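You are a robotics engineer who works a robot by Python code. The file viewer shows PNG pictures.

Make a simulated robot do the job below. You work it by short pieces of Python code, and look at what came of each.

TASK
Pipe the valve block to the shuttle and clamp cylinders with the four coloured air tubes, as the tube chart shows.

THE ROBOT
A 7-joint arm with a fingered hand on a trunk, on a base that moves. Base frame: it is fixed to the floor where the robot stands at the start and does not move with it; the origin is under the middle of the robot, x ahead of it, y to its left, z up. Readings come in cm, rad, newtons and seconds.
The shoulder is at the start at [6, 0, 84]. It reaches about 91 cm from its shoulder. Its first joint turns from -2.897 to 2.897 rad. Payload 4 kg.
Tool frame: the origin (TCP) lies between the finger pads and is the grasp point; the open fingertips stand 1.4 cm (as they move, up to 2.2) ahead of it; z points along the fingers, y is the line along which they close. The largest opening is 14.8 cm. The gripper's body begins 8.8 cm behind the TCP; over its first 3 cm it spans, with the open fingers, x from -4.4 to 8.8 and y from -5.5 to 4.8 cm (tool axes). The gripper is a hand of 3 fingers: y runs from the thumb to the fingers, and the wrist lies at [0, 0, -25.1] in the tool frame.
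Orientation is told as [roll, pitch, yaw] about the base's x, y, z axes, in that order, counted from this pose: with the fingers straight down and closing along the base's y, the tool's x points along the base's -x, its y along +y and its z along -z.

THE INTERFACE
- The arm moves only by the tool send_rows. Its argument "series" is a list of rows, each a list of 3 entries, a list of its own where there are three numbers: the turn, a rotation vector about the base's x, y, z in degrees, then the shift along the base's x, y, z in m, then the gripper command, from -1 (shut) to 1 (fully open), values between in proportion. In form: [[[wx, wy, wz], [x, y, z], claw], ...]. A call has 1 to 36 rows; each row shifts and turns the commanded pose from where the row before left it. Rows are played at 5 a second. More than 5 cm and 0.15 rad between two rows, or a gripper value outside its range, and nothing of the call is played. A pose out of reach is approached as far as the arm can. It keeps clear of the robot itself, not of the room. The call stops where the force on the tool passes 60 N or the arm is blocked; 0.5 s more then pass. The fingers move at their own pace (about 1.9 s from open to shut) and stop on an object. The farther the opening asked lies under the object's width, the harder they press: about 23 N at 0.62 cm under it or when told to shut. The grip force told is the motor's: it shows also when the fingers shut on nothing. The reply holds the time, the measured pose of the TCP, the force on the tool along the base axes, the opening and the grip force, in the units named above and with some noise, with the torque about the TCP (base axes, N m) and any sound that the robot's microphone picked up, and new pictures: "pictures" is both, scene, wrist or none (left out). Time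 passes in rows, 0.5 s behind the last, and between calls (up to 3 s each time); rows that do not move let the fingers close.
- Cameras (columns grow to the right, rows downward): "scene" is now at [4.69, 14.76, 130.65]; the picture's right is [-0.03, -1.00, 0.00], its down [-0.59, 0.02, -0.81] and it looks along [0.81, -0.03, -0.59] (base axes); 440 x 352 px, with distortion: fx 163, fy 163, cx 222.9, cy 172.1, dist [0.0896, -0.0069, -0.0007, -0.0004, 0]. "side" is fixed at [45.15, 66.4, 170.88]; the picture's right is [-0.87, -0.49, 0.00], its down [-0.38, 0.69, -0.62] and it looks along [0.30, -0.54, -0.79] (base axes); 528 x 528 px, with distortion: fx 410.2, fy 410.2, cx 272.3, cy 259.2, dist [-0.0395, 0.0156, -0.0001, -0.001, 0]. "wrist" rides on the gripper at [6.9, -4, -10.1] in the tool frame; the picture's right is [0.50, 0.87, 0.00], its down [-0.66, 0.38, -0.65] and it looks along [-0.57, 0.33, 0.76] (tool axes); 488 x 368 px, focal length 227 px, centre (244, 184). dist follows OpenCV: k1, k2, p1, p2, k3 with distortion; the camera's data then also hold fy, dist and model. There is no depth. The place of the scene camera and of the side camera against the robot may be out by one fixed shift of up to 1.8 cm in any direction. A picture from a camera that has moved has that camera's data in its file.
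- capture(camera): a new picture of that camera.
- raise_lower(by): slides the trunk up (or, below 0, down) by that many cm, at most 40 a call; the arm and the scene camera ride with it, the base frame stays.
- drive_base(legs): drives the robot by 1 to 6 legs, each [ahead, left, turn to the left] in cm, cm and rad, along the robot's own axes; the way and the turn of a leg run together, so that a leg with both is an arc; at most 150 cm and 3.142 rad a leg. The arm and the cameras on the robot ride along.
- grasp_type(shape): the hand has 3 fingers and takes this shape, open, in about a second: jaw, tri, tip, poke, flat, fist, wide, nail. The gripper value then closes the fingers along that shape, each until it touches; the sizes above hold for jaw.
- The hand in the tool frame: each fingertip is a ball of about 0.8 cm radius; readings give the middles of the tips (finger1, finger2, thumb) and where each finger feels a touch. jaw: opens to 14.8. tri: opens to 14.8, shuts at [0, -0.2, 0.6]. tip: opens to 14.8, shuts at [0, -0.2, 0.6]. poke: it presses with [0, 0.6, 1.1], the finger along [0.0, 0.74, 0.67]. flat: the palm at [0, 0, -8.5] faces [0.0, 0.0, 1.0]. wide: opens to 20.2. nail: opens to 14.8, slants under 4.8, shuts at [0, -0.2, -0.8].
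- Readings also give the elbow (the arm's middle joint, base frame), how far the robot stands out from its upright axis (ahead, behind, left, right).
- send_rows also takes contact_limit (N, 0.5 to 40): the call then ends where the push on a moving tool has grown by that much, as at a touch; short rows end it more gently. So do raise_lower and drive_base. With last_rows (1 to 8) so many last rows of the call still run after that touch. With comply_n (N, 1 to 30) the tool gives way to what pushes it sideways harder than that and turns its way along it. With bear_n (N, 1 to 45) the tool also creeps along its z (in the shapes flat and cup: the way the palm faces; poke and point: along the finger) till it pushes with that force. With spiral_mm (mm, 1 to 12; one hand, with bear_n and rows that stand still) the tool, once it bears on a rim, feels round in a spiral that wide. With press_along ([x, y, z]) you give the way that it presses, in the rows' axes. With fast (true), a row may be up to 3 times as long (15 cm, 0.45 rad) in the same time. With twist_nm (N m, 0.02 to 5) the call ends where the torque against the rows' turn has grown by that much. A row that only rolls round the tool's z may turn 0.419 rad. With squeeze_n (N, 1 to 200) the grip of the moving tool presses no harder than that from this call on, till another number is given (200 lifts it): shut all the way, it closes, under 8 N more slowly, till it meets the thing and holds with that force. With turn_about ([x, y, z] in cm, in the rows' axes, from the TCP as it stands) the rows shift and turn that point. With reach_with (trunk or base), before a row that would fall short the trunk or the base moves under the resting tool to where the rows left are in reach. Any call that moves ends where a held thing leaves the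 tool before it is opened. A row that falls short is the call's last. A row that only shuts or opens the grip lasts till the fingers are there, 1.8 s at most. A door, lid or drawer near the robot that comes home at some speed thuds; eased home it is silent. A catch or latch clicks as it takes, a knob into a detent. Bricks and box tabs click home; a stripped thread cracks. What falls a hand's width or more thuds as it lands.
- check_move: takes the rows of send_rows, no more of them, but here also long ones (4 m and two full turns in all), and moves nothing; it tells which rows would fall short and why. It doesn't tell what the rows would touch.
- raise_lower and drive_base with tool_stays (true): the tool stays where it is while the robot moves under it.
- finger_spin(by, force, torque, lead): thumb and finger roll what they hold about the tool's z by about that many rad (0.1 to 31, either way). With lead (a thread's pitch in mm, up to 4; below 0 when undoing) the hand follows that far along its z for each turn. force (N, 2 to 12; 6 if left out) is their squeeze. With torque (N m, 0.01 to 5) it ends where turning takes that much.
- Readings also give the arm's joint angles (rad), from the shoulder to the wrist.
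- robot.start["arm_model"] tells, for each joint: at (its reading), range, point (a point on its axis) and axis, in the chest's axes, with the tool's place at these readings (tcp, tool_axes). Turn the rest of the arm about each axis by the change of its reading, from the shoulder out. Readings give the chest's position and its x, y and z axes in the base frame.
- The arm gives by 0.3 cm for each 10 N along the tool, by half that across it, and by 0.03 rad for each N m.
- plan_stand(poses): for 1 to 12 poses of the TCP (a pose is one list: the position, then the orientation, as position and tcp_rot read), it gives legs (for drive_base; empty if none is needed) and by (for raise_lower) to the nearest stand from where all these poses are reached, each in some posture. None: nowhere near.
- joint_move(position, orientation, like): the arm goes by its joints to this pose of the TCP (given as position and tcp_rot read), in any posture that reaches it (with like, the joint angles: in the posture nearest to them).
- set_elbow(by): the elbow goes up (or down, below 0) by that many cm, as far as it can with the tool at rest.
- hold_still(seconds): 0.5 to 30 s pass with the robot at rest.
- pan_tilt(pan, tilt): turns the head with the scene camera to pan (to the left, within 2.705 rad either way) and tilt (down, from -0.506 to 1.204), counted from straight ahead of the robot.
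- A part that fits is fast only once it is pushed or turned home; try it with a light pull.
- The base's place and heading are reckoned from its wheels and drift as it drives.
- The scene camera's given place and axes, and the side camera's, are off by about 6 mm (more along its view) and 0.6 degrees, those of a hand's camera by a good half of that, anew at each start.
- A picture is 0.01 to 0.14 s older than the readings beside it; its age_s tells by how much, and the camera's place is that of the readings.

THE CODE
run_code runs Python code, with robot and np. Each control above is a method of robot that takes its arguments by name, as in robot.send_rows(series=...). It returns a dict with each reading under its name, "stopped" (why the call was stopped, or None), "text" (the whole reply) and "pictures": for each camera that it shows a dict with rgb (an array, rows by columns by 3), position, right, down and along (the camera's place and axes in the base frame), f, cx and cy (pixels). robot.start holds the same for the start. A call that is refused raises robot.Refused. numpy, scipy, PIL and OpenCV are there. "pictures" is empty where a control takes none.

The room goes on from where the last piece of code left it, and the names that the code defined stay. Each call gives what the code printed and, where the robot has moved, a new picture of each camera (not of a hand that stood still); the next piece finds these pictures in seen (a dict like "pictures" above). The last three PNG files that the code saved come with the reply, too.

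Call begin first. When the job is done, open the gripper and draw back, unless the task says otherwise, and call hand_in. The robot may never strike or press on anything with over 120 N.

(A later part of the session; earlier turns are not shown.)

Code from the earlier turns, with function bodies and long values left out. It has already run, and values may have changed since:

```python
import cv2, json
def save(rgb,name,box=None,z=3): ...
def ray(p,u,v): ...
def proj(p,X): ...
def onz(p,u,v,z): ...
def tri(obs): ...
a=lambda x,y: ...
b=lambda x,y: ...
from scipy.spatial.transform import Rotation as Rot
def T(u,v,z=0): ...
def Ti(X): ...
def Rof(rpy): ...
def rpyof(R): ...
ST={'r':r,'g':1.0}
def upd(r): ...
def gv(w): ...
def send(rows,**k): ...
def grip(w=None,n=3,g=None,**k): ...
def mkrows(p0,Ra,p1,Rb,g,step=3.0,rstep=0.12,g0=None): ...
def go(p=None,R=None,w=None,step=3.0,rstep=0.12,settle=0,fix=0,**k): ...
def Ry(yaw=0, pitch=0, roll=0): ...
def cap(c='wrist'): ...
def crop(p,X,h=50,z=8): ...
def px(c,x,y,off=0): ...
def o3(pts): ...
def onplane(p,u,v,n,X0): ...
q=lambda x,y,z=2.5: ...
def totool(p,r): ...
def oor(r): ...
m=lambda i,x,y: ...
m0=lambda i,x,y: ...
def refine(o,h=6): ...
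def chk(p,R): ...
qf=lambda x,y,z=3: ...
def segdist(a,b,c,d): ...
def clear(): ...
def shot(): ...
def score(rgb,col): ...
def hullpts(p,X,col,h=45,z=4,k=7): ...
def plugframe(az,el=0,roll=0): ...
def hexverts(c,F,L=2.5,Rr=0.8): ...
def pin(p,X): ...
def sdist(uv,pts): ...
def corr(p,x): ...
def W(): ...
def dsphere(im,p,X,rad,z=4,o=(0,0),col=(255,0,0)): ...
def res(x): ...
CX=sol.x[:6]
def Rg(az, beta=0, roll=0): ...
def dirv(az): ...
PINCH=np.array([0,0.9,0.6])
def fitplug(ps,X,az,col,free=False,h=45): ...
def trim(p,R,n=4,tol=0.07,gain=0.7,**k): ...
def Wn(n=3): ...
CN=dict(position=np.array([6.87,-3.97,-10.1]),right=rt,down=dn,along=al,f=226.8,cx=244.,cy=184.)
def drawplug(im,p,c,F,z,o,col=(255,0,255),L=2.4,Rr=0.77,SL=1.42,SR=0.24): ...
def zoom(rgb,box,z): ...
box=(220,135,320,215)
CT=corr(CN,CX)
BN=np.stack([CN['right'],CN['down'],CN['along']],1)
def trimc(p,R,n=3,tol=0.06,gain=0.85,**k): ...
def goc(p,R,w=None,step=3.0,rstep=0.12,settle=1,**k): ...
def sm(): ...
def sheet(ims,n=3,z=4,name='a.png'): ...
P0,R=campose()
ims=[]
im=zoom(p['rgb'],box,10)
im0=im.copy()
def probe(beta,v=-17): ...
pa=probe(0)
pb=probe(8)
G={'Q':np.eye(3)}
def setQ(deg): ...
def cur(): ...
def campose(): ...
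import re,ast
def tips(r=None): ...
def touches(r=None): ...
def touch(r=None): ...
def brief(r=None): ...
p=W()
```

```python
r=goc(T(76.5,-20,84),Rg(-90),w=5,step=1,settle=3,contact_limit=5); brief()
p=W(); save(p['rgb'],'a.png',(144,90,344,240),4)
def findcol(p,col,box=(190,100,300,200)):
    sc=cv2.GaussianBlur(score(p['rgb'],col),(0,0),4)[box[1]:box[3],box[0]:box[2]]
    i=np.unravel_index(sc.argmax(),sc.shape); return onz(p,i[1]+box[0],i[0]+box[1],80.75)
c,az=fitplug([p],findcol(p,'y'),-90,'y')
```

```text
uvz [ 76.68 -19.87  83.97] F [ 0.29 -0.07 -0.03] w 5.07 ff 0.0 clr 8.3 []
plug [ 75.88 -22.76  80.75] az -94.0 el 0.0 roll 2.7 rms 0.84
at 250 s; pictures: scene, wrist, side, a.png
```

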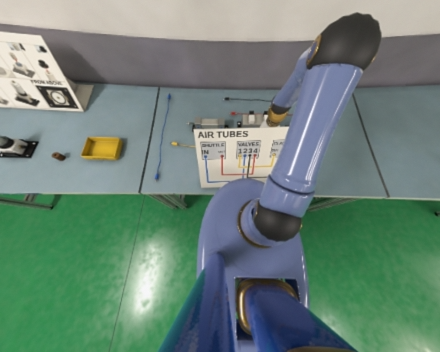

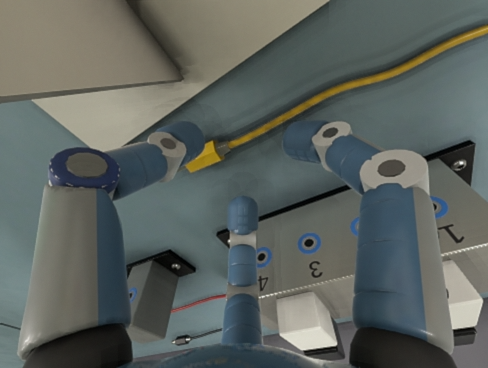

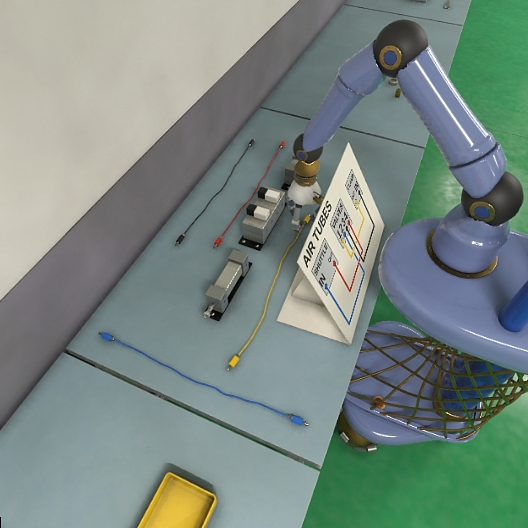

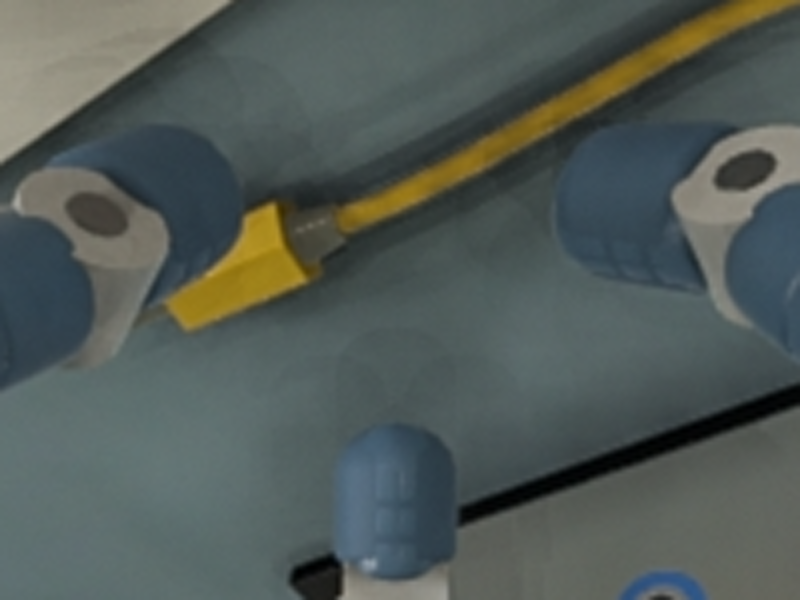

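```python
r=goc(T(76,-23,84),Rg(-94),w=5,step=1,settle=3,contact_limit=5); brief()
p=W(); c,az=fitplug([p],c,az,'y')
pp=c-0.3*dirv(az); pp[2]=80.92
R=Rg(az-15,0); tgt=pp-R@PINCH
r=goc(tgt+[0,0,1.5],R,w=3.4,step=0.5,settle=2,contact_limit=4); trimc(tgt+[0,0,1.5],R); 
r=goc(tgt,R,step=0.25,contact_limit=2.5,settle=2); trimc(tgt,R,n=2); brief(); touch(); print(Ti(tgt),Ti(campose()[0]))
def sm(): return shot()['rgb'][110:230,164:324]
ims=[sm()]
for w in (2.3,1.8,1.0):
    r=grip(w,n=4,squeeze_n=5); brief(); touch(); ims.append(sm())
sheet(ims,2)
```

```text
uvz [ 75.76 -22.82  84.19] F [-0.13  0.09  0.03] w 5.07 ff 0.0 clr 7.3 []
plug [ 76.02 -22.96  80.75] az -94.0 el 0.0 roll 6.3 rms 0.33
uvz [ 76.24 -21.67  81.57] F [ 0.09 -0.11  0.2 ] w 3.52 ff 0.0 clr 7.2 []
   tips [[0.09, -2.52, 0.54], [2.08, 1.27, 0.6], [-2.13, 1.19, 0.67]] touch [None, [2.02, 1.29, 1.45], None]
[ 76.33 -21.8   81.52] [ 76.37 -21.79  81.43]
uvz [ 76.24 -21.67  81.6 ] F [ 0.16 -0.21  0.93] w 2.09 ff 0.7 clr 7.2 []
   tips [[0.03, -1.53, 0.44], [1.33, 0.71, 0.54], [-1.39, 0.86, 0.51]] touch [None, [0.83, 0.88, 0.77], [-0.94, 0.63, 0.82]]
uvz [ 76.24 -21.67  81.61] F [-0.29 -0.24  2.01] w 1.9 ff 3.2 clr 7.2 []
   tips [[-0.0, -1.44, 0.44], [1.26, 0.56, 0.45], [-1.46, 0.84, 0.63]] touch [None, [0.8, 0.8, 0.82], [-0.8, 0.63, 0.9]]
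uvz [ 76.25 -21.66  81.61] F [ 0.1  -0.06  2.05] w 1.78 ff 5.1 clr 7.3 []
   tips [[0.13, -1.3, 0.42], [1.22, 0.6, 0.56], [-1.32, 0.82, 0.49]] touch [[-0.29, -0.87, 0.64], [0.72, 0.73, 0.8], [-0.92, 0.64, 0.82]]
at 263 s; pictures: scene, wrist, side, a.png
```

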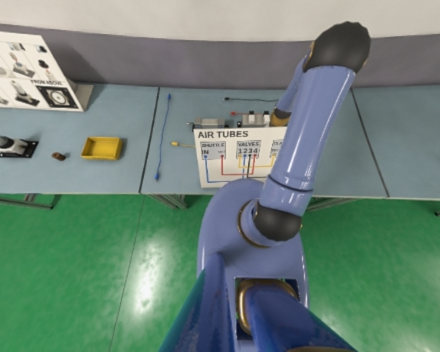

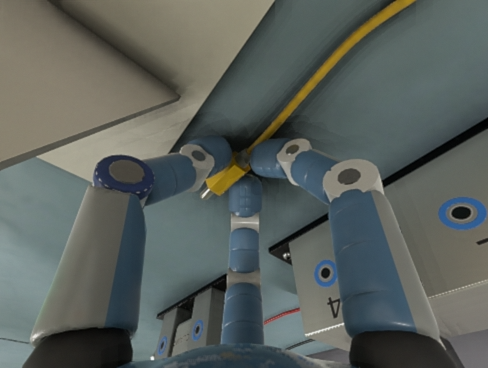

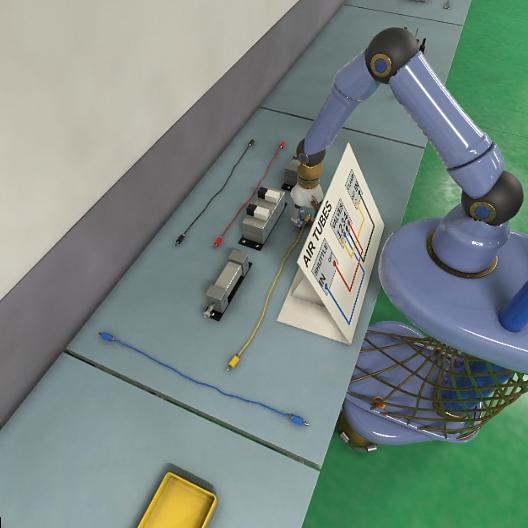

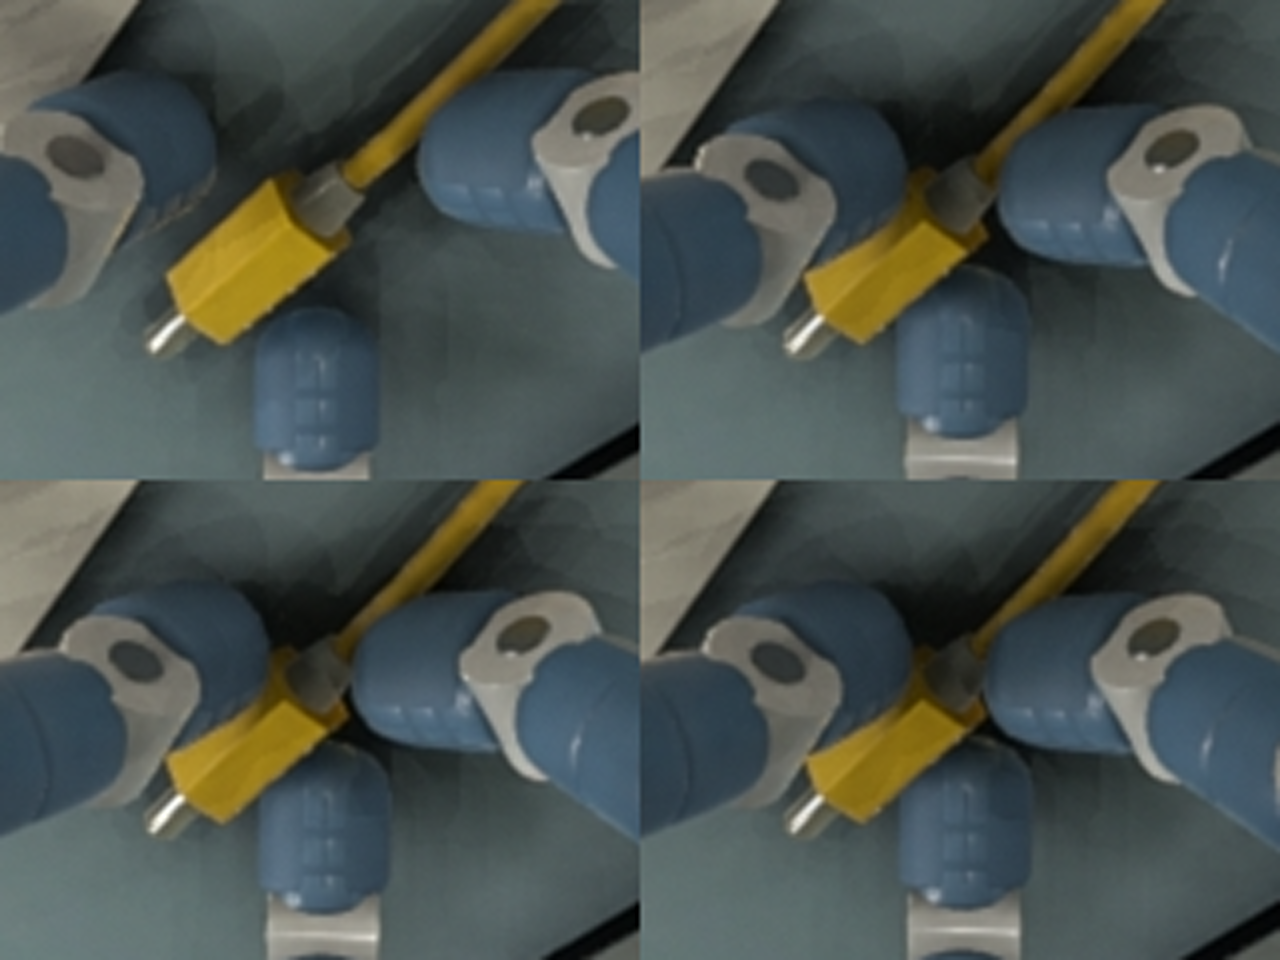

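```python
P0,R=campose(); ims=[sm()]
for dz,du in ((0.6,0),(2,0.5),(5,2)):
    r=goc(P0+T(du,0,dz),R,step=0.4,settle=2); brief(); touch(); ims.append(sm())
sheet(ims,4,3)
box=(175,135,275,215)
p=Wn(); im=zoom(p['rgb'],box,10); im0=im.copy()
drawplug(im,G['CT'],np.array([0.05,1.15,0.8]),plugframe(np.pi/2-np.radians(15),np.radians(0),0),10,box[:2])
save(np.hstack([im0,im]),'b.png',None,1)
```

```text
uvz [ 76.32 -21.63  82.16] F [-0.28 -0.17 -0.05] w 1.46 ff 3.4 clr 7.5 []
   tips [[0.02, -0.99, 0.42], [1.04, 0.5, 0.38], [-1.2, 0.66, 0.47]] touch [[-0.21, -0.71, 1.09], [0.61, 0.74, 0.99], [-0.67, 0.68, 0.83]]
uvz [ 76.79 -21.87  83.57] F [-0.29 -0.11  0.02] w 1.42 ff 3.4 clr 8.3 []
   tips [[0.02, -0.99, 0.42], [1.11, 0.43, 0.49], [-1.2, 0.66, 0.47]] touch [None, [0.58, 0.66, 1.02], [-0.83, 0.68, 0.75]]
uvz [ 78.26 -21.54  86.39] F [ 0.15 -0.27 -0.39] w 1.17 ff 3.4 clr 9.8 []
   tips [[0.02, -0.99, 0.42], [1.15, 0.34, 0.46], [-1.14, 0.7, 0.61]] touch [None, [0.63, 0.71, 1.12], [-0.61, 0.51, 0.95]]
at 268 s; pictures: scene, wrist, side, a.png, b.png
```

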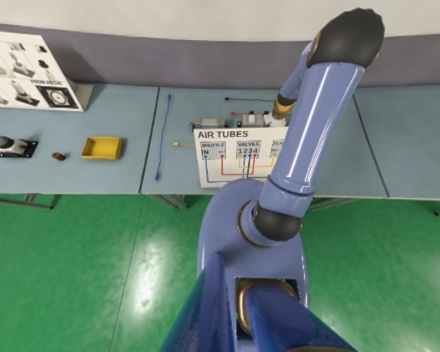

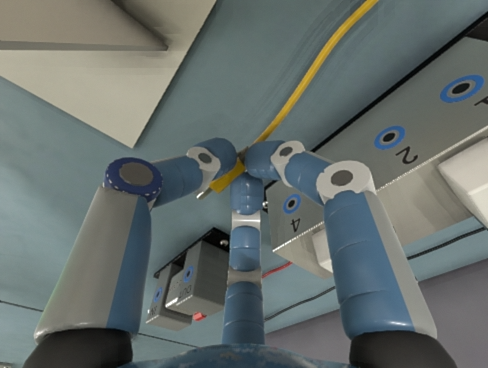

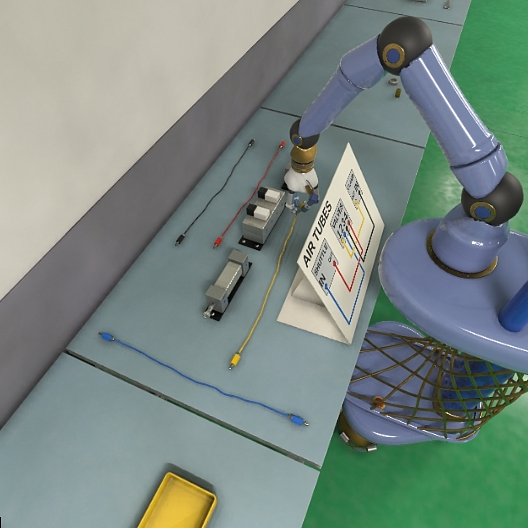

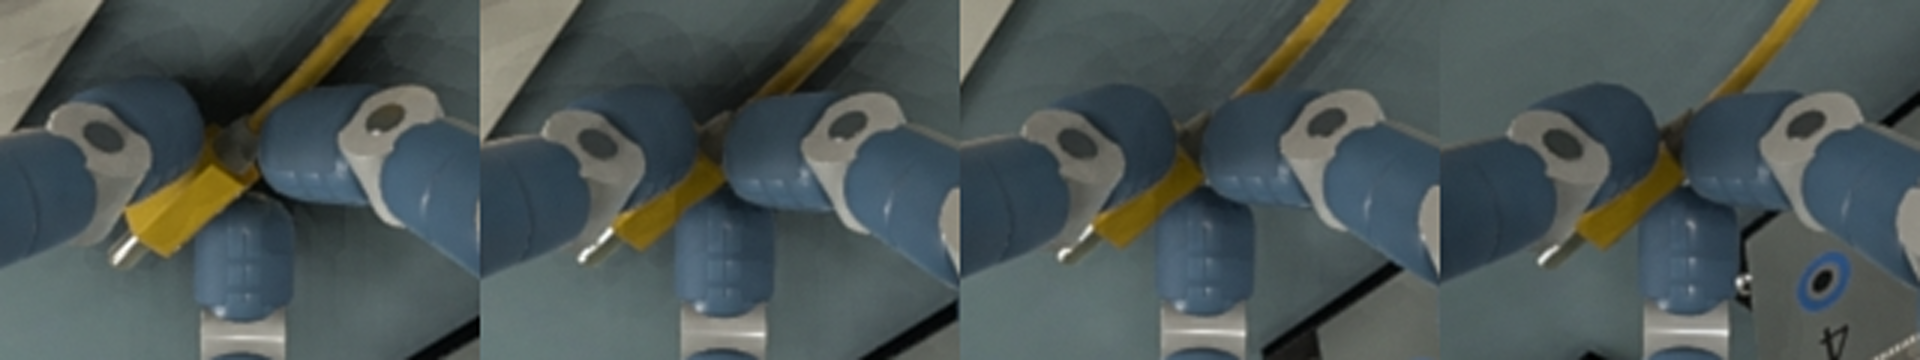

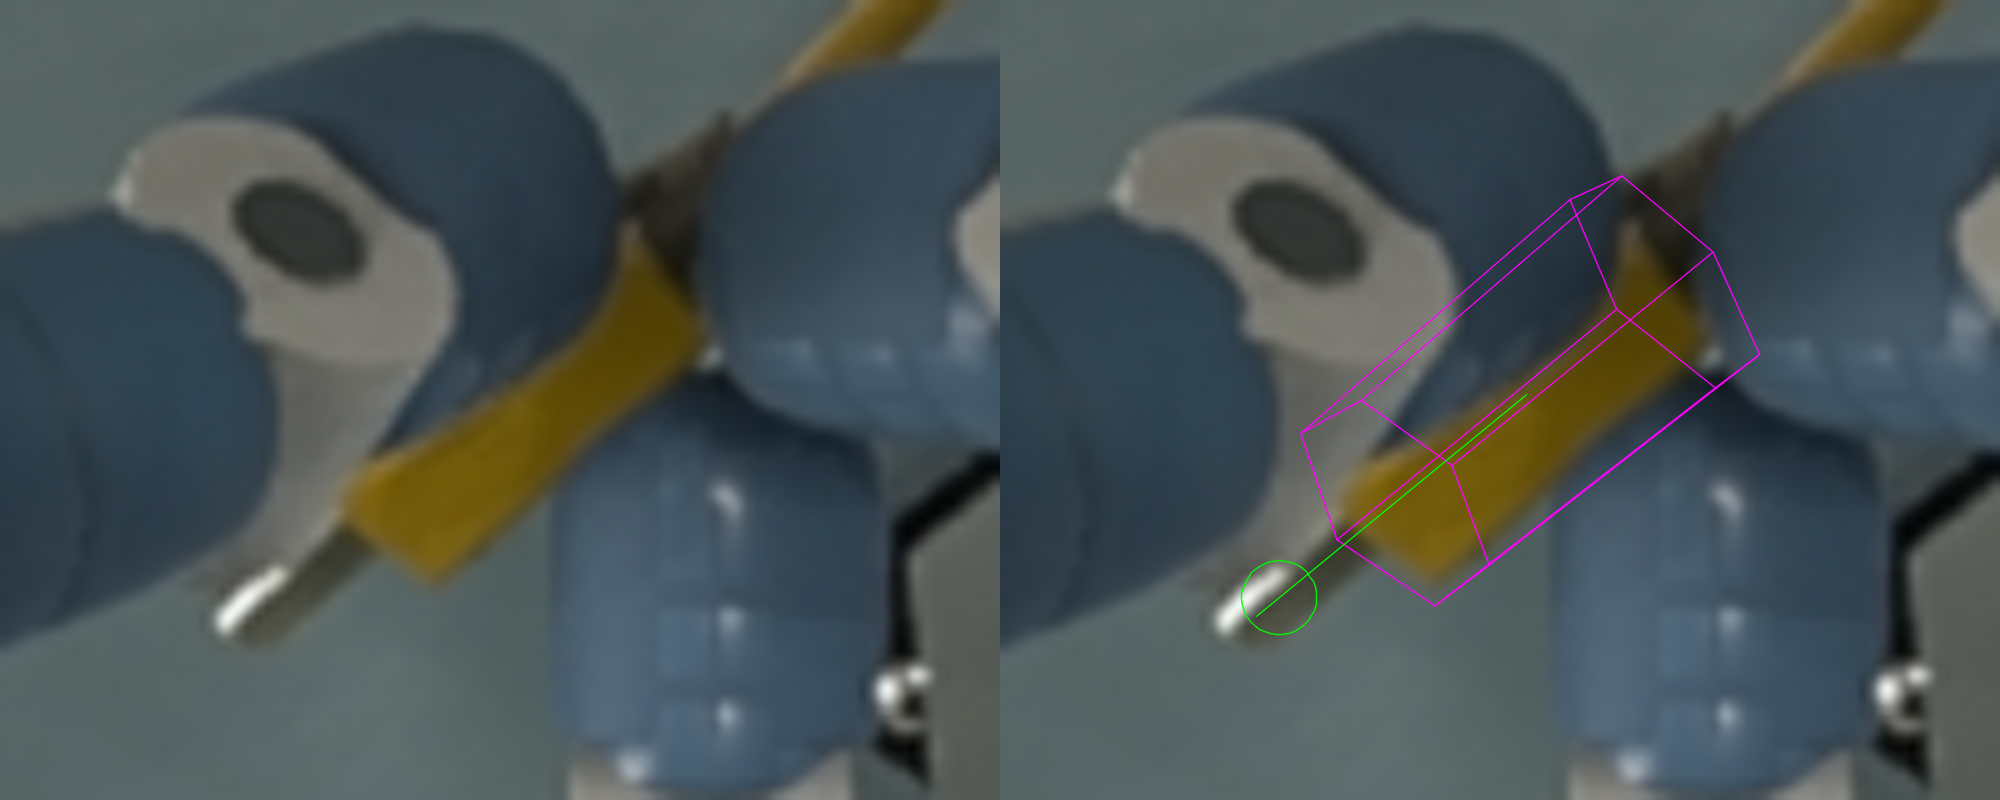

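```python
P0,R=campose()
r=goc(np.r_[P0[:2],82.6],R,step=1.0,settle=0); brief(); touch()
r=goc(T(76,-35,82.6),R,step=1.5,settle=1); brief(); touch()
r=goc(T(76,-35,81.6),R,step=0.25,contact_limit=2.5,settle=1); brief(); touch()
r=grip(3.2,n=4)
r=goc(T(76,-36.3,84),Rg(-94),step=1,settle=0)
r=goc(T(76,-36.3,84),Rg(-94),w=5,step=1,settle=3)
p=W(); save(p['rgb'],'a.png',(144,90,344,240),4)
c,az=fitplug([p],findcol(p,'y'),-90,'y')
```

```text
uvz [ 78.25 -21.8   82.59] F [0.93 0.2  0.4 ] w 1.12 ff 3.6 clr 9.3 []
   tips [[0.01, -0.94, 0.54], [1.02, 0.41, 0.5], [-1.17, 0.64, 0.53]] touch [[-0.26, -0.68, 1.27], [0.62, 0.55, 1.1], [-0.61, 0.55, 0.77]]
uvz [ 75.76 -34.93  82.56] F [ 0.77  0.62 -0.7 ] w 1.09 ff 2.8 clr 8.1 []
   tips [[0.04, -0.98, 0.33], [1.02, 0.41, 0.5], [-1.12, 0.64, 0.64]] touch [None, [0.64, 0.74, 1.2], [-0.56, 0.63, 0.95]]
uvz [ 76.19 -35.    82.08] F [-0.37 -0.66  0.2 ] w 1.14 ff 2.3 clr 8.2 ['stopped in row 5: the force on the tool changed by as much as was aske']
uvz [ 76.19 -35.    82.08] F [-0.37 -0.66  0.2 ] w 1.14 ff 2.3 clr 8.2 ['stopped in row 5: the force on the tool changed by as much as was aske']
   tips [[0.04, -0.98, 0.33], [1.02, 0.41, 0.5], [-1.17, 0.64, 0.55]] touch [None, [0.71, 0.7, 1.21], [-0.56, 0.61, 0.91]]
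plug [ 76.3  -35.04  80.75] az -96.5 el 0.0 roll 5.8 rms 0.37
at 277 s; pictures: scene, wrist, side, a.png
```

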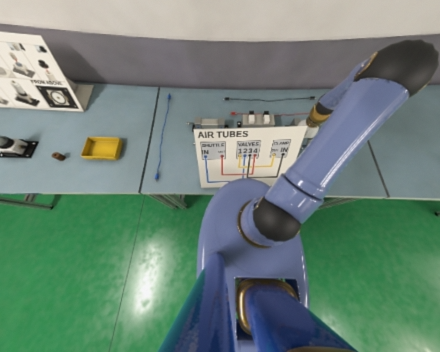

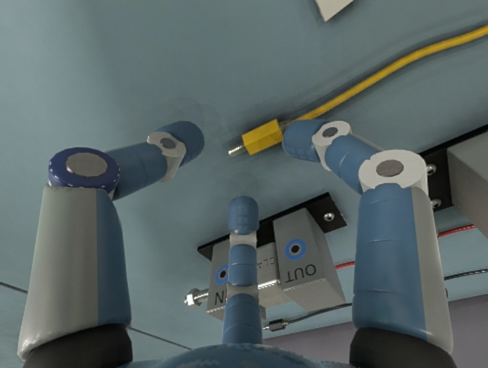

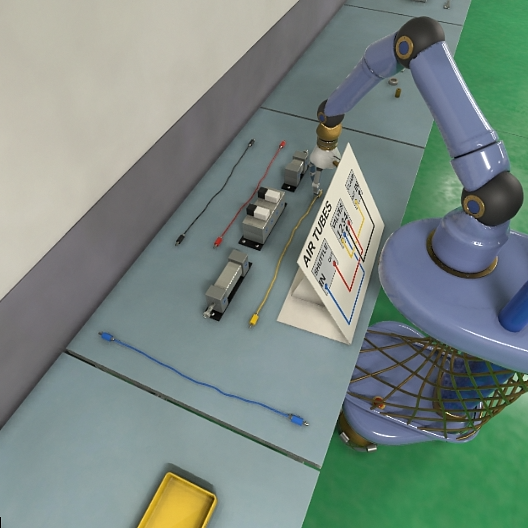

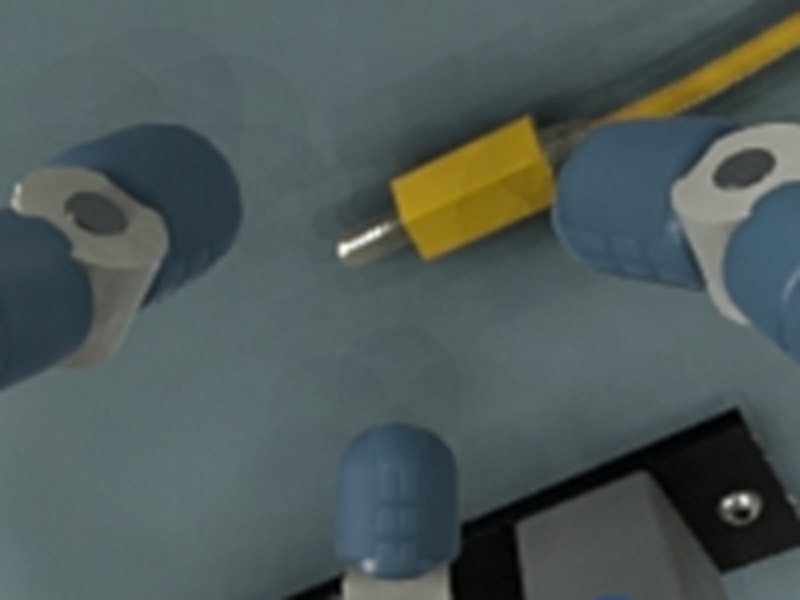

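```python
pp=c-0.25*dirv(az); pp[2]=80.95
R=Rg(az-13,0); tgt=pp-R@PINCH
r=goc(tgt+[0,0,1.3],R,w=3.4,step=0.5,settle=2,contact_limit=4); trimc(tgt+[0,0,1.3],R); 
r=goc(tgt,R,step=0.25,contact_limit=2.5,settle=2); trimc(tgt,R,n=2); brief(); touch(); print(Ti(tgt),Ti(campose()[0]))
ims=[sm()]
def mv(d,n=1,w=None,settle=2,**k):
    g=ST['g'] if w is None else gv(w)
    return send([[[0,0,0],np.array(d,float)/100/n,g]]*n+[[[0,0,0],[0,0,0],g]]*settle,**k)
r=grip(2.6,n=3); brief(); touch(); ims.append(sm())
r=mv([0,0,-0.2],2); brief(); touch()
r=mv([0,0,-0.15],2); brief(); touch(); print(Ti(campose()[0])); ims.append(sm())
r=grip(1.0,n=5,squeeze_n=4); brief(); touch(); print(Ti(campose()[0])); ims.append(sm())
sheet(ims,4,3)
```

```text
uvz [ 76.59 -33.82  81.47] F [-0.18 -0.78  0.  ] w 3.46 ff 0.1 clr 7.7 []
   tips [[0.04, -2.55, 0.55], [2.14, 1.2, 0.59], [-2.21, 1.31, 0.64]] touch [None, None, None]
[ 76.62 -33.94  81.55] [ 76.64 -33.9   81.67]
uvz [ 76.59 -33.82  81.47] F [0.04 0.08 0.12] w 2.39 ff 0.0 clr 7.7 []
   tips [[-0.06, -2.07, 0.6], [1.82, 1.01, 0.58], [-1.71, 0.95, 0.55]] touch [None, None, None]
uvz [ 76.8  -33.88  81.59] F [-0.09 -1.25  2.93] w 2.55 ff 0.2 clr 7.8 []
   tips [[-0.06, -2.07, 0.6], [1.82, 1.01, 0.58], [-1.77, 1.08, 0.59]] touch [[-0.08, -1.96, 1.49], [1.76, 0.73, 1.56], None]
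uvz [ 76.8  -33.86  81.54] F [-0.48 -0.18  5.4 ] w 2.8 ff 2.4 clr 7.8 []
   tips [[-0.04, -2.11, 0.55], [1.8, 1.04, 0.4], [-1.77, 1.08, 0.55]] touch [[0.01, -1.97, 1.41], [1.78, 0.83, 1.52], [-1.96, 1.11, 1.49]]
[ 76.59 -33.81  81.38]
uvz [ 76.6  -33.77  81.35] F [-0.78 -0.21  3.33] w 2.51 ff 3.7 clr 7.6 []
   tips [[0.07, -1.45, 0.39], [1.41, 0.86, 0.47], [-1.56, 0.89, 0.4]] touch [None, [0.81, 1.06, 0.68], [-1.23, 0.78, 1.06]]
[ 76.68 -33.79  81.36]
at 288 s; pictures: scene, wrist, side, a.png
```

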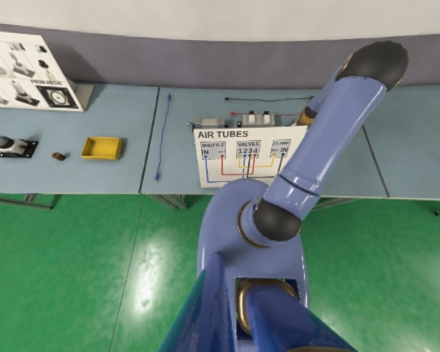

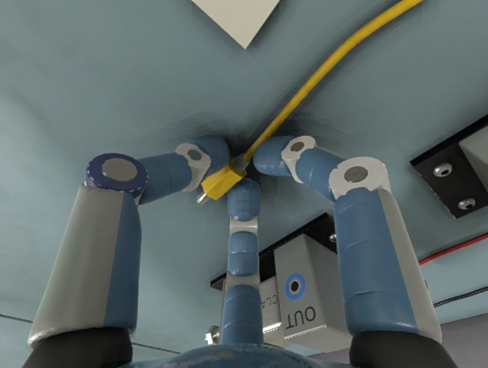

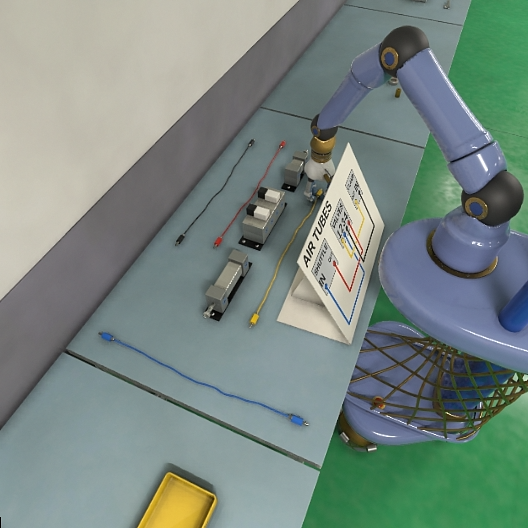

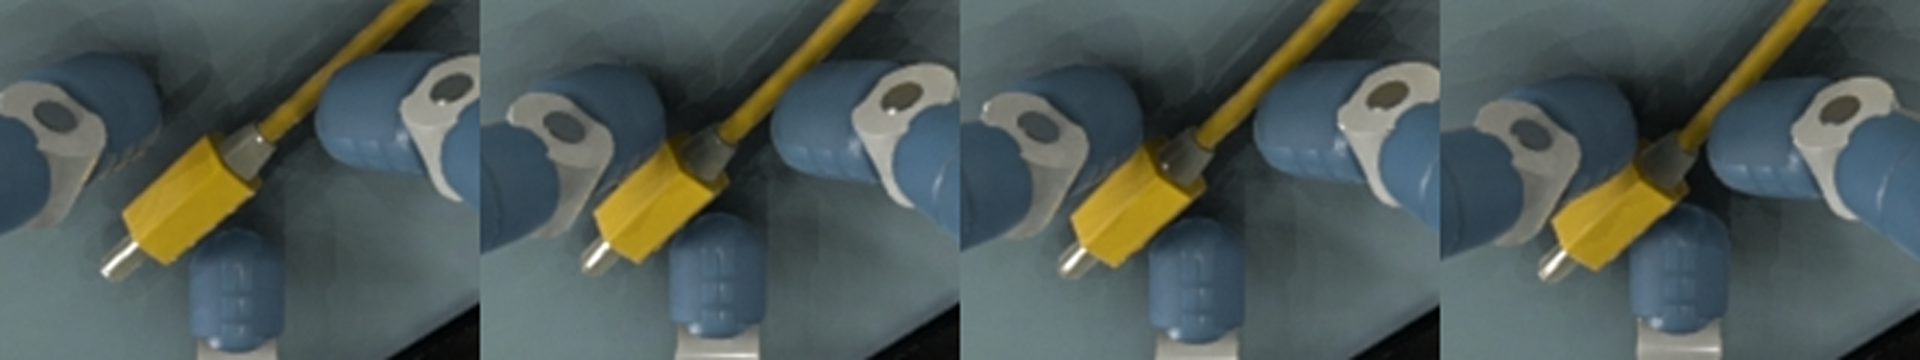

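```python
ims=[]
r=mv([0,0,-0.1],1,settle=4,squeeze_n=5); brief(); touch(); ims.append(sm())
for dz in (0.3,0.3,0.6,2):
    r=mv([0,0,dz],3); brief(); touch(); ims.append(sm())
r=upd(robot.hold_still(seconds=5)); brief(); touch(); ims.append(sm())
sheet(ims,3,4)
```

```text
uvz [ 76.57 -33.78  81.34] F [-0.93  0.01  3.67] w 2.45 ff 5.3 clr 7.6 []
   tips [[-0.01, -1.37, 0.34], [1.31, 0.72, 0.44], [-1.56, 0.89, 0.4]] touch [None, [0.86, 0.93, 0.63], [-1.38, 0.74, 0.96]]
uvz [ 76.6  -33.82  81.48] F [-0.2   0.08  0.12] w 2.26 ff 4.9 clr 7.7 []
   tips [[0.08, -1.25, 0.39], [1.47, 0.67, 0.4], [-1.48, 0.82, 0.56]] touch [None, [0.84, 0.89, 0.71], [-0.95, 0.59, 0.77]]
uvz [ 76.7  -33.66  81.85] F [ 0.09 -0.08 -0.35] w 1.78 ff 4.6 clr 7.9 []
   tips [[0.11, -1.08, 0.31], [1.24, 0.5, 0.4], [-1.25, 0.77, 0.47]] touch [None, [0.67, 0.66, 0.76], [-0.8, 0.61, 0.83]]
uvz [ 76.65 -33.65  82.27] F [ 0.25 -0.21 -0.21] w 1.71 ff 5.4 clr 8.1 []
   tips [[-0.1, -0.98, 0.33], [1.1, 0.56, 0.4], [-1.25, 0.77, 0.47]] touch [None, [0.67, 0.64, 0.92], [-0.76, 0.53, 0.88]]
uvz [ 76.58 -33.64  84.19] F [-0.22  0.26 -0.15] w 1.65 ff 4.9 clr 8.8 []
   tips [[0.03, -0.95, 0.33], [1.1, 0.56, 0.4], [-1.09, 0.65, 0.42]] touch [None, [0.58, 0.72, 1.05], [-0.63, 0.59, 0.71]]
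uvz [ 76.58 -33.64  84.18] F [ 0.01  0.12 -0.03] w 1.23 ff 4.3 clr 8.8 []
   tips [[0.01, -0.79, 0.39], [1.21, 0.47, 0.46], [-1.09, 0.64, 0.51]] touch [[0.03, -0.69, 1.16], [0.76, 0.74, 1.18], [-0.53, 0.44, 0.77]]
at 299 s; pictures: scene, wrist, side, a.png
```

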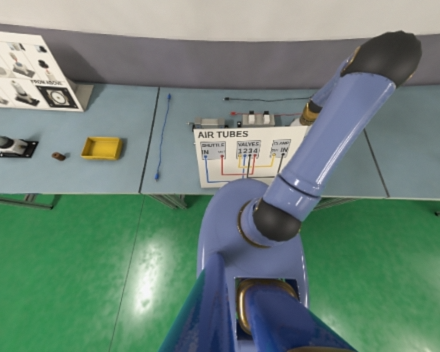

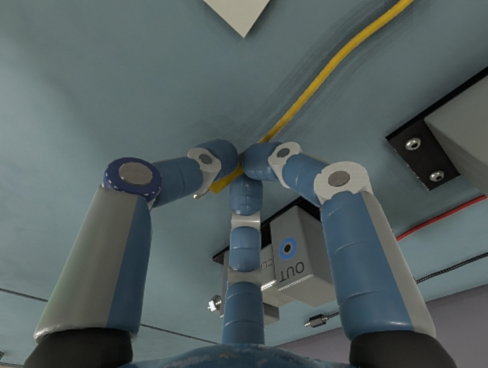

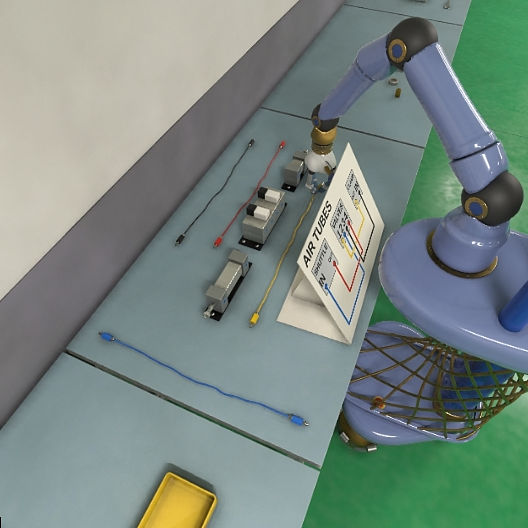

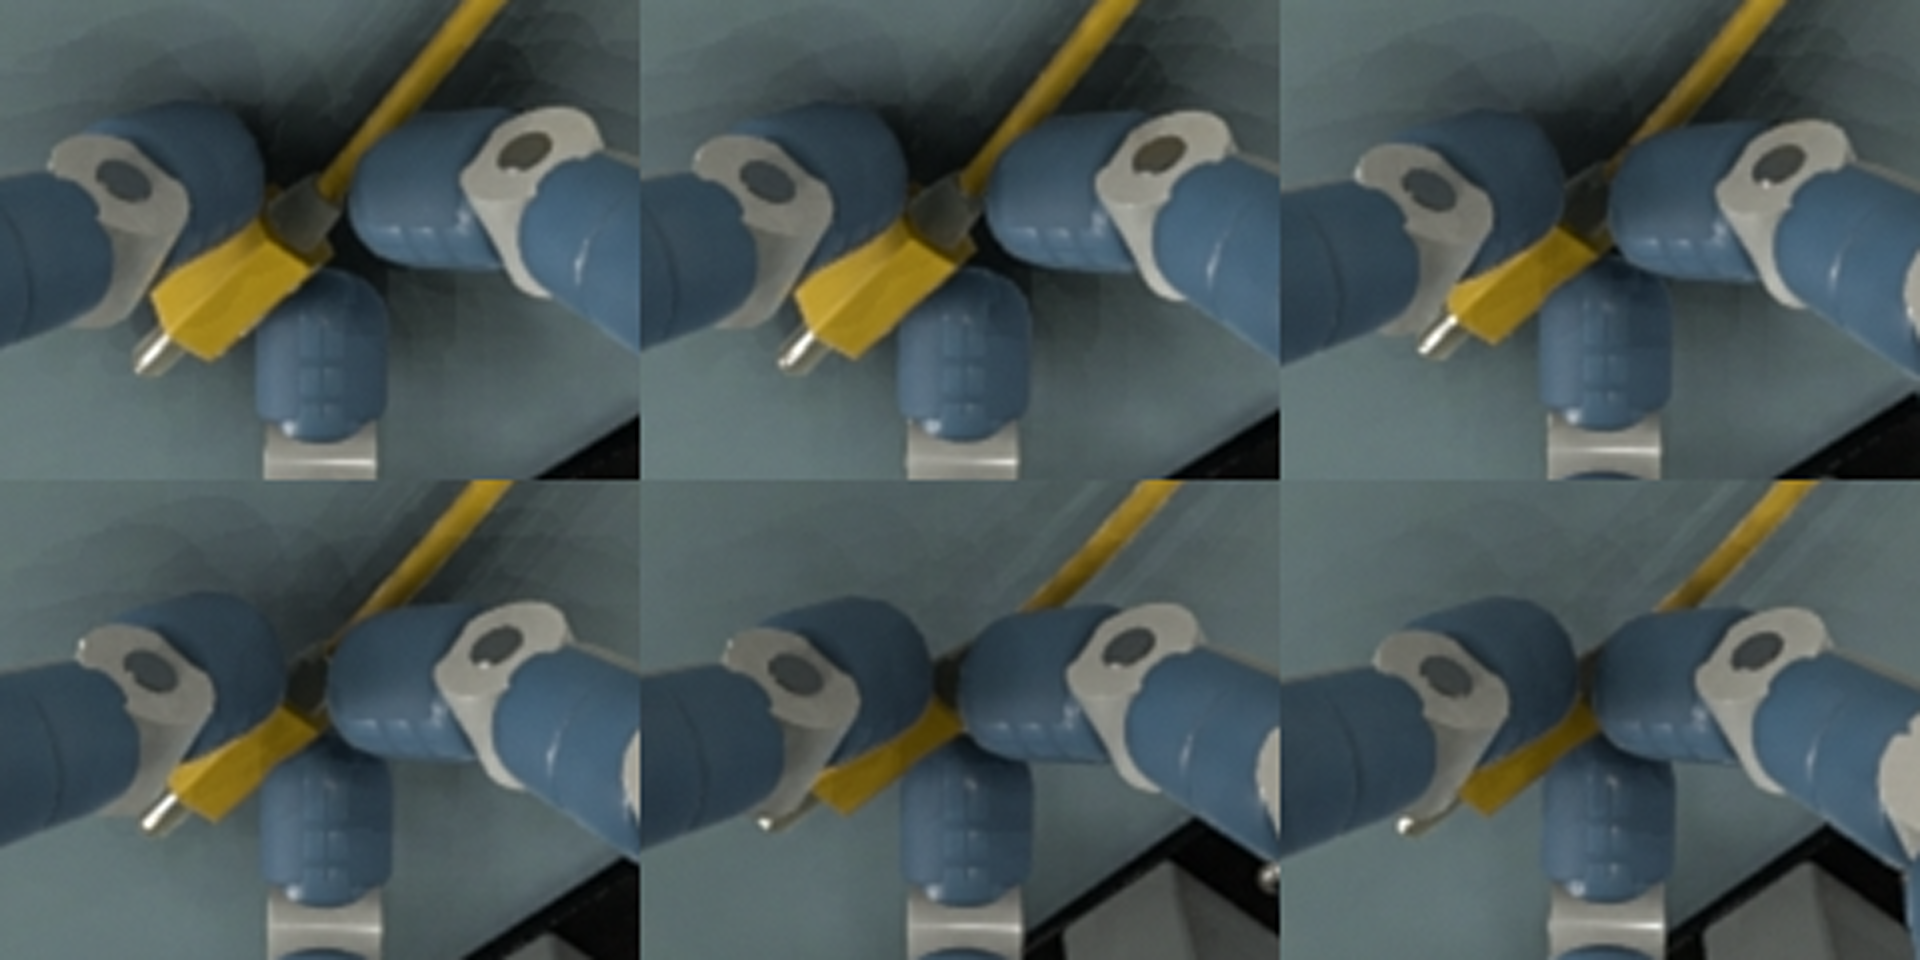

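```python
P0,R=campose()
r=goc(T(77.5,-37,84.5),Rg(-8,8),step=0.5,rstep=0.1,settle=2); brief(); touch()
box=(175,135,275,215)
p=Wn(); im=zoom(p['rgb'],box,10); im=np.clip(im.astype(float)*1.5,0,255).astype(np.uint8); im0=im.copy()
drawplug(im,G['CT'],np.array([0.05,1.2,1.05]),plugframe(np.pi/2-np.radians(8),np.radians(-15),0),10,box[:2])
save(np.hstack([im0,im]),'b.png',None,1)
```

```text
uvz [ 77.43 -37.02  84.6 ] F [ 0.61 -0.29  0.05] w 1.14 ff 4.9 clr 12.6 []
   tips [[-0.02, -0.71, 0.32], [1.17, 0.41, 0.5], [-0.92, 0.63, 0.48]] touch [None, [0.69, 0.61, 1.18], [-0.41, 0.56, 0.76]]
at 303 s; pictures: scene, wrist, side, b.png
```

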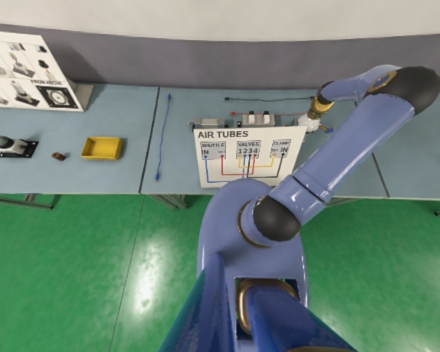

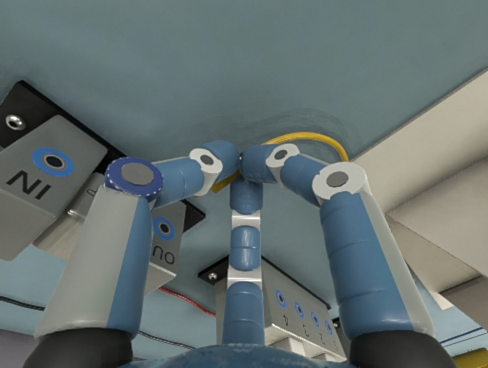

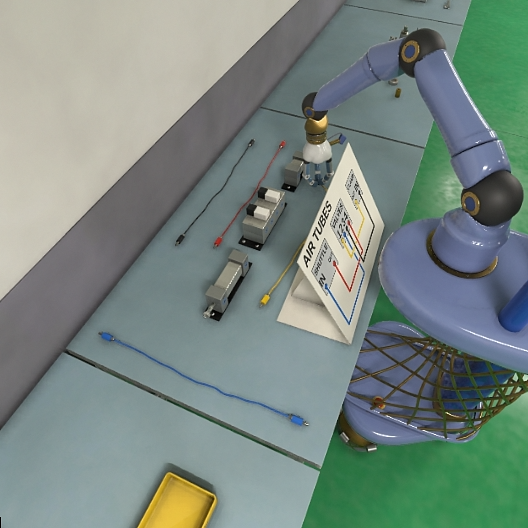

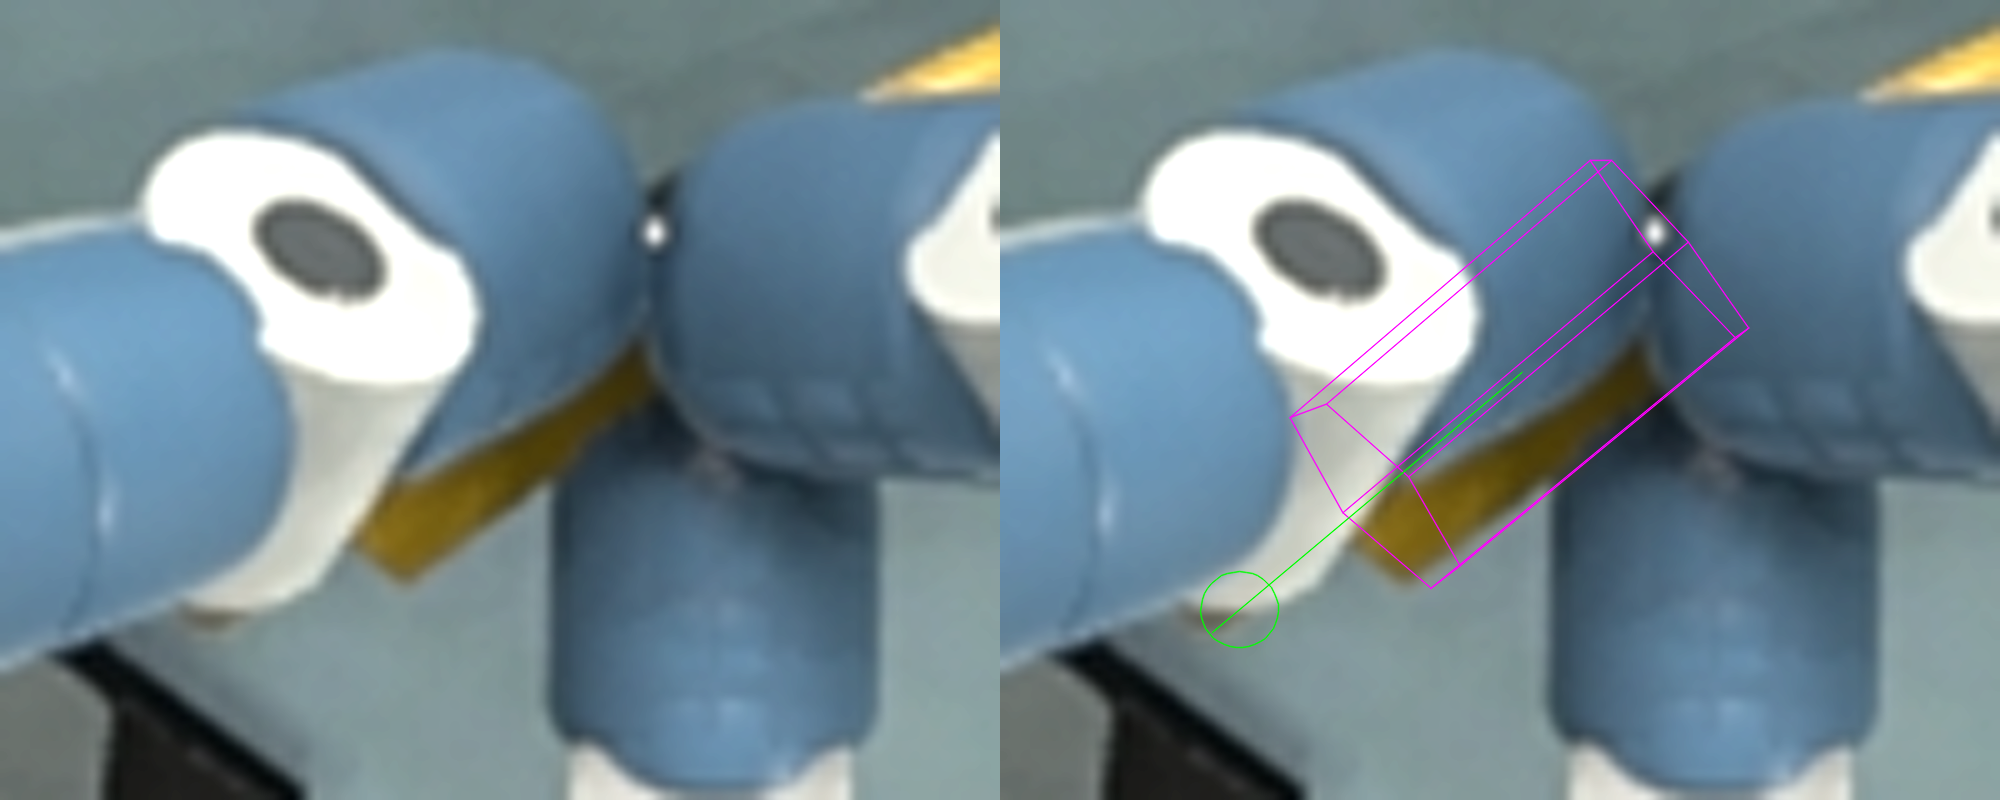

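```python
ims=[]
r=goc(T(76.5,-37,82.6),Rg(-25,0),step=0.4,rstep=0.05,settle=2); brief(); touch(); ims.append(sm())
for i in range(5):
    r=mv([0,0,-0.25],2); brief(); touch()
    if r['mean force'][2]>6: break
ims.append(sm())
r=grip(0,n=5,squeeze_n=12); brief(); touch(); ims.append(sm())
for dz in (0.4,0.6,2):
    r=mv([0,0,dz],3); brief(); touch(); ims.append(sm())
sheet(ims,3,4)
```

```text
uvz [ 76.46 -37.07  82.69] F [-0.11  0.06 -0.35] w 1.18 ff 5.1 clr 9.9 []
   tips [[-0.06, -0.7, 0.23], [1.17, 0.41, 0.5], [-1.0, 0.66, 0.47]] touch [None, [0.68, 0.72, 1.18], [-0.46, 0.53, 0.75]]
uvz [ 76.43 -36.88  82.42] F [ 0.03  0.47 -0.25] w 1.18 ff 5.2 clr 9.6 []
   tips [[-0.06, -0.7, 0.23], [1.17, 0.41, 0.5], [-1.0, 0.66, 0.47]] touch [None, [0.72, 0.65, 1.25], [-0.45, 0.47, 0.79]]
uvz [ 76.37 -37.02  82.16] F [-0.4  -0.48  0.37] w 1.18 ff 4.8 clr 9.6 []
   tips [[-0.06, -0.7, 0.23], [1.17, 0.41, 0.5], [-1.0, 0.66, 0.47]] touch [[0.06, -0.21, 0.9], [0.64, 0.57, 1.39], [-0.53, 0.48, 0.81]]
uvz [ 76.37 -36.94  82.02] F [ 0.42 -0.04  1.48] w 1.23 ff 5.1 clr 9.4 []
   tips [[-0.06, -0.7, 0.23], [1.07, 0.49, 0.5], [-1.0, 0.66, 0.47]] touch [[-0.09, -0.3, 1.01], [0.66, 0.65, 1.36], [-0.55, 0.66, 0.85]]
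uvz [ 76.39 -36.96  81.99] F [-2.02 -0.34  6.02] w 1.15 ff 5.0 clr 9.4 []
   tips [[-0.06, -0.7, 0.23], [1.07, 0.49, 0.5], [-1.0, 0.66, 0.47]] touch [[-0.07, -0.41, 1.13], [0.65, 0.71, 1.14], [-0.59, 0.6, 0.81]]
uvz [ 76.41 -36.96  81.98] F [-1.54 -0.24  6.29] w 1.17 ff 12.3 clr 9.5 []
   tips [[0.04, -0.33, 0.12], [1.07, 0.49, 0.5], [-0.88, 0.57, 0.42]] touch [[-0.0, 0.01, 0.73], [0.76, 0.58, 1.2], [-0.52, 0.5, 0.63]]
uvz [ 76.39 -36.96  82.07] F [ 0.32 -0.21  0.27] w 1.09 ff 12.2 clr 9.5 []
   tips [[0.04, -0.33, 0.12], [1.14, 0.35, 0.45], [-0.88, 0.57, 0.42]] touch [[-0.0, 0.06, 0.61], [0.7, 0.6, 1.24], [-0.47, 0.53, 0.66]]
uvz [ 76.35 -36.99  82.62] F [-0.16  0.16 -0.31] w 0.99 ff 11.5 clr 9.7 []
   tips [[0.09, -0.48, 0.18], [1.13, 0.52, 0.47], [-0.82, 0.5, 0.37]] touch [[0.07, 0.14, 0.63], [0.73, 0.64, 1.2], [-0.4, 0.47, 0.74]]
uvz [ 76.41 -37.    84.65] F [ 0.15 -0.22  0.01] w 1.04 ff 11.9 clr 10.7 []
   tips [[0.09, -0.48, 0.18], [1.23, 0.45, 0.45], [-0.82, 0.5, 0.37]] touch [[0.07, -0.05, 0.59], [0.69, 0.62, 1.23], [-0.41, 0.47, 0.58]]
at 314 s; pictures: scene, wrist, side, a.png
```

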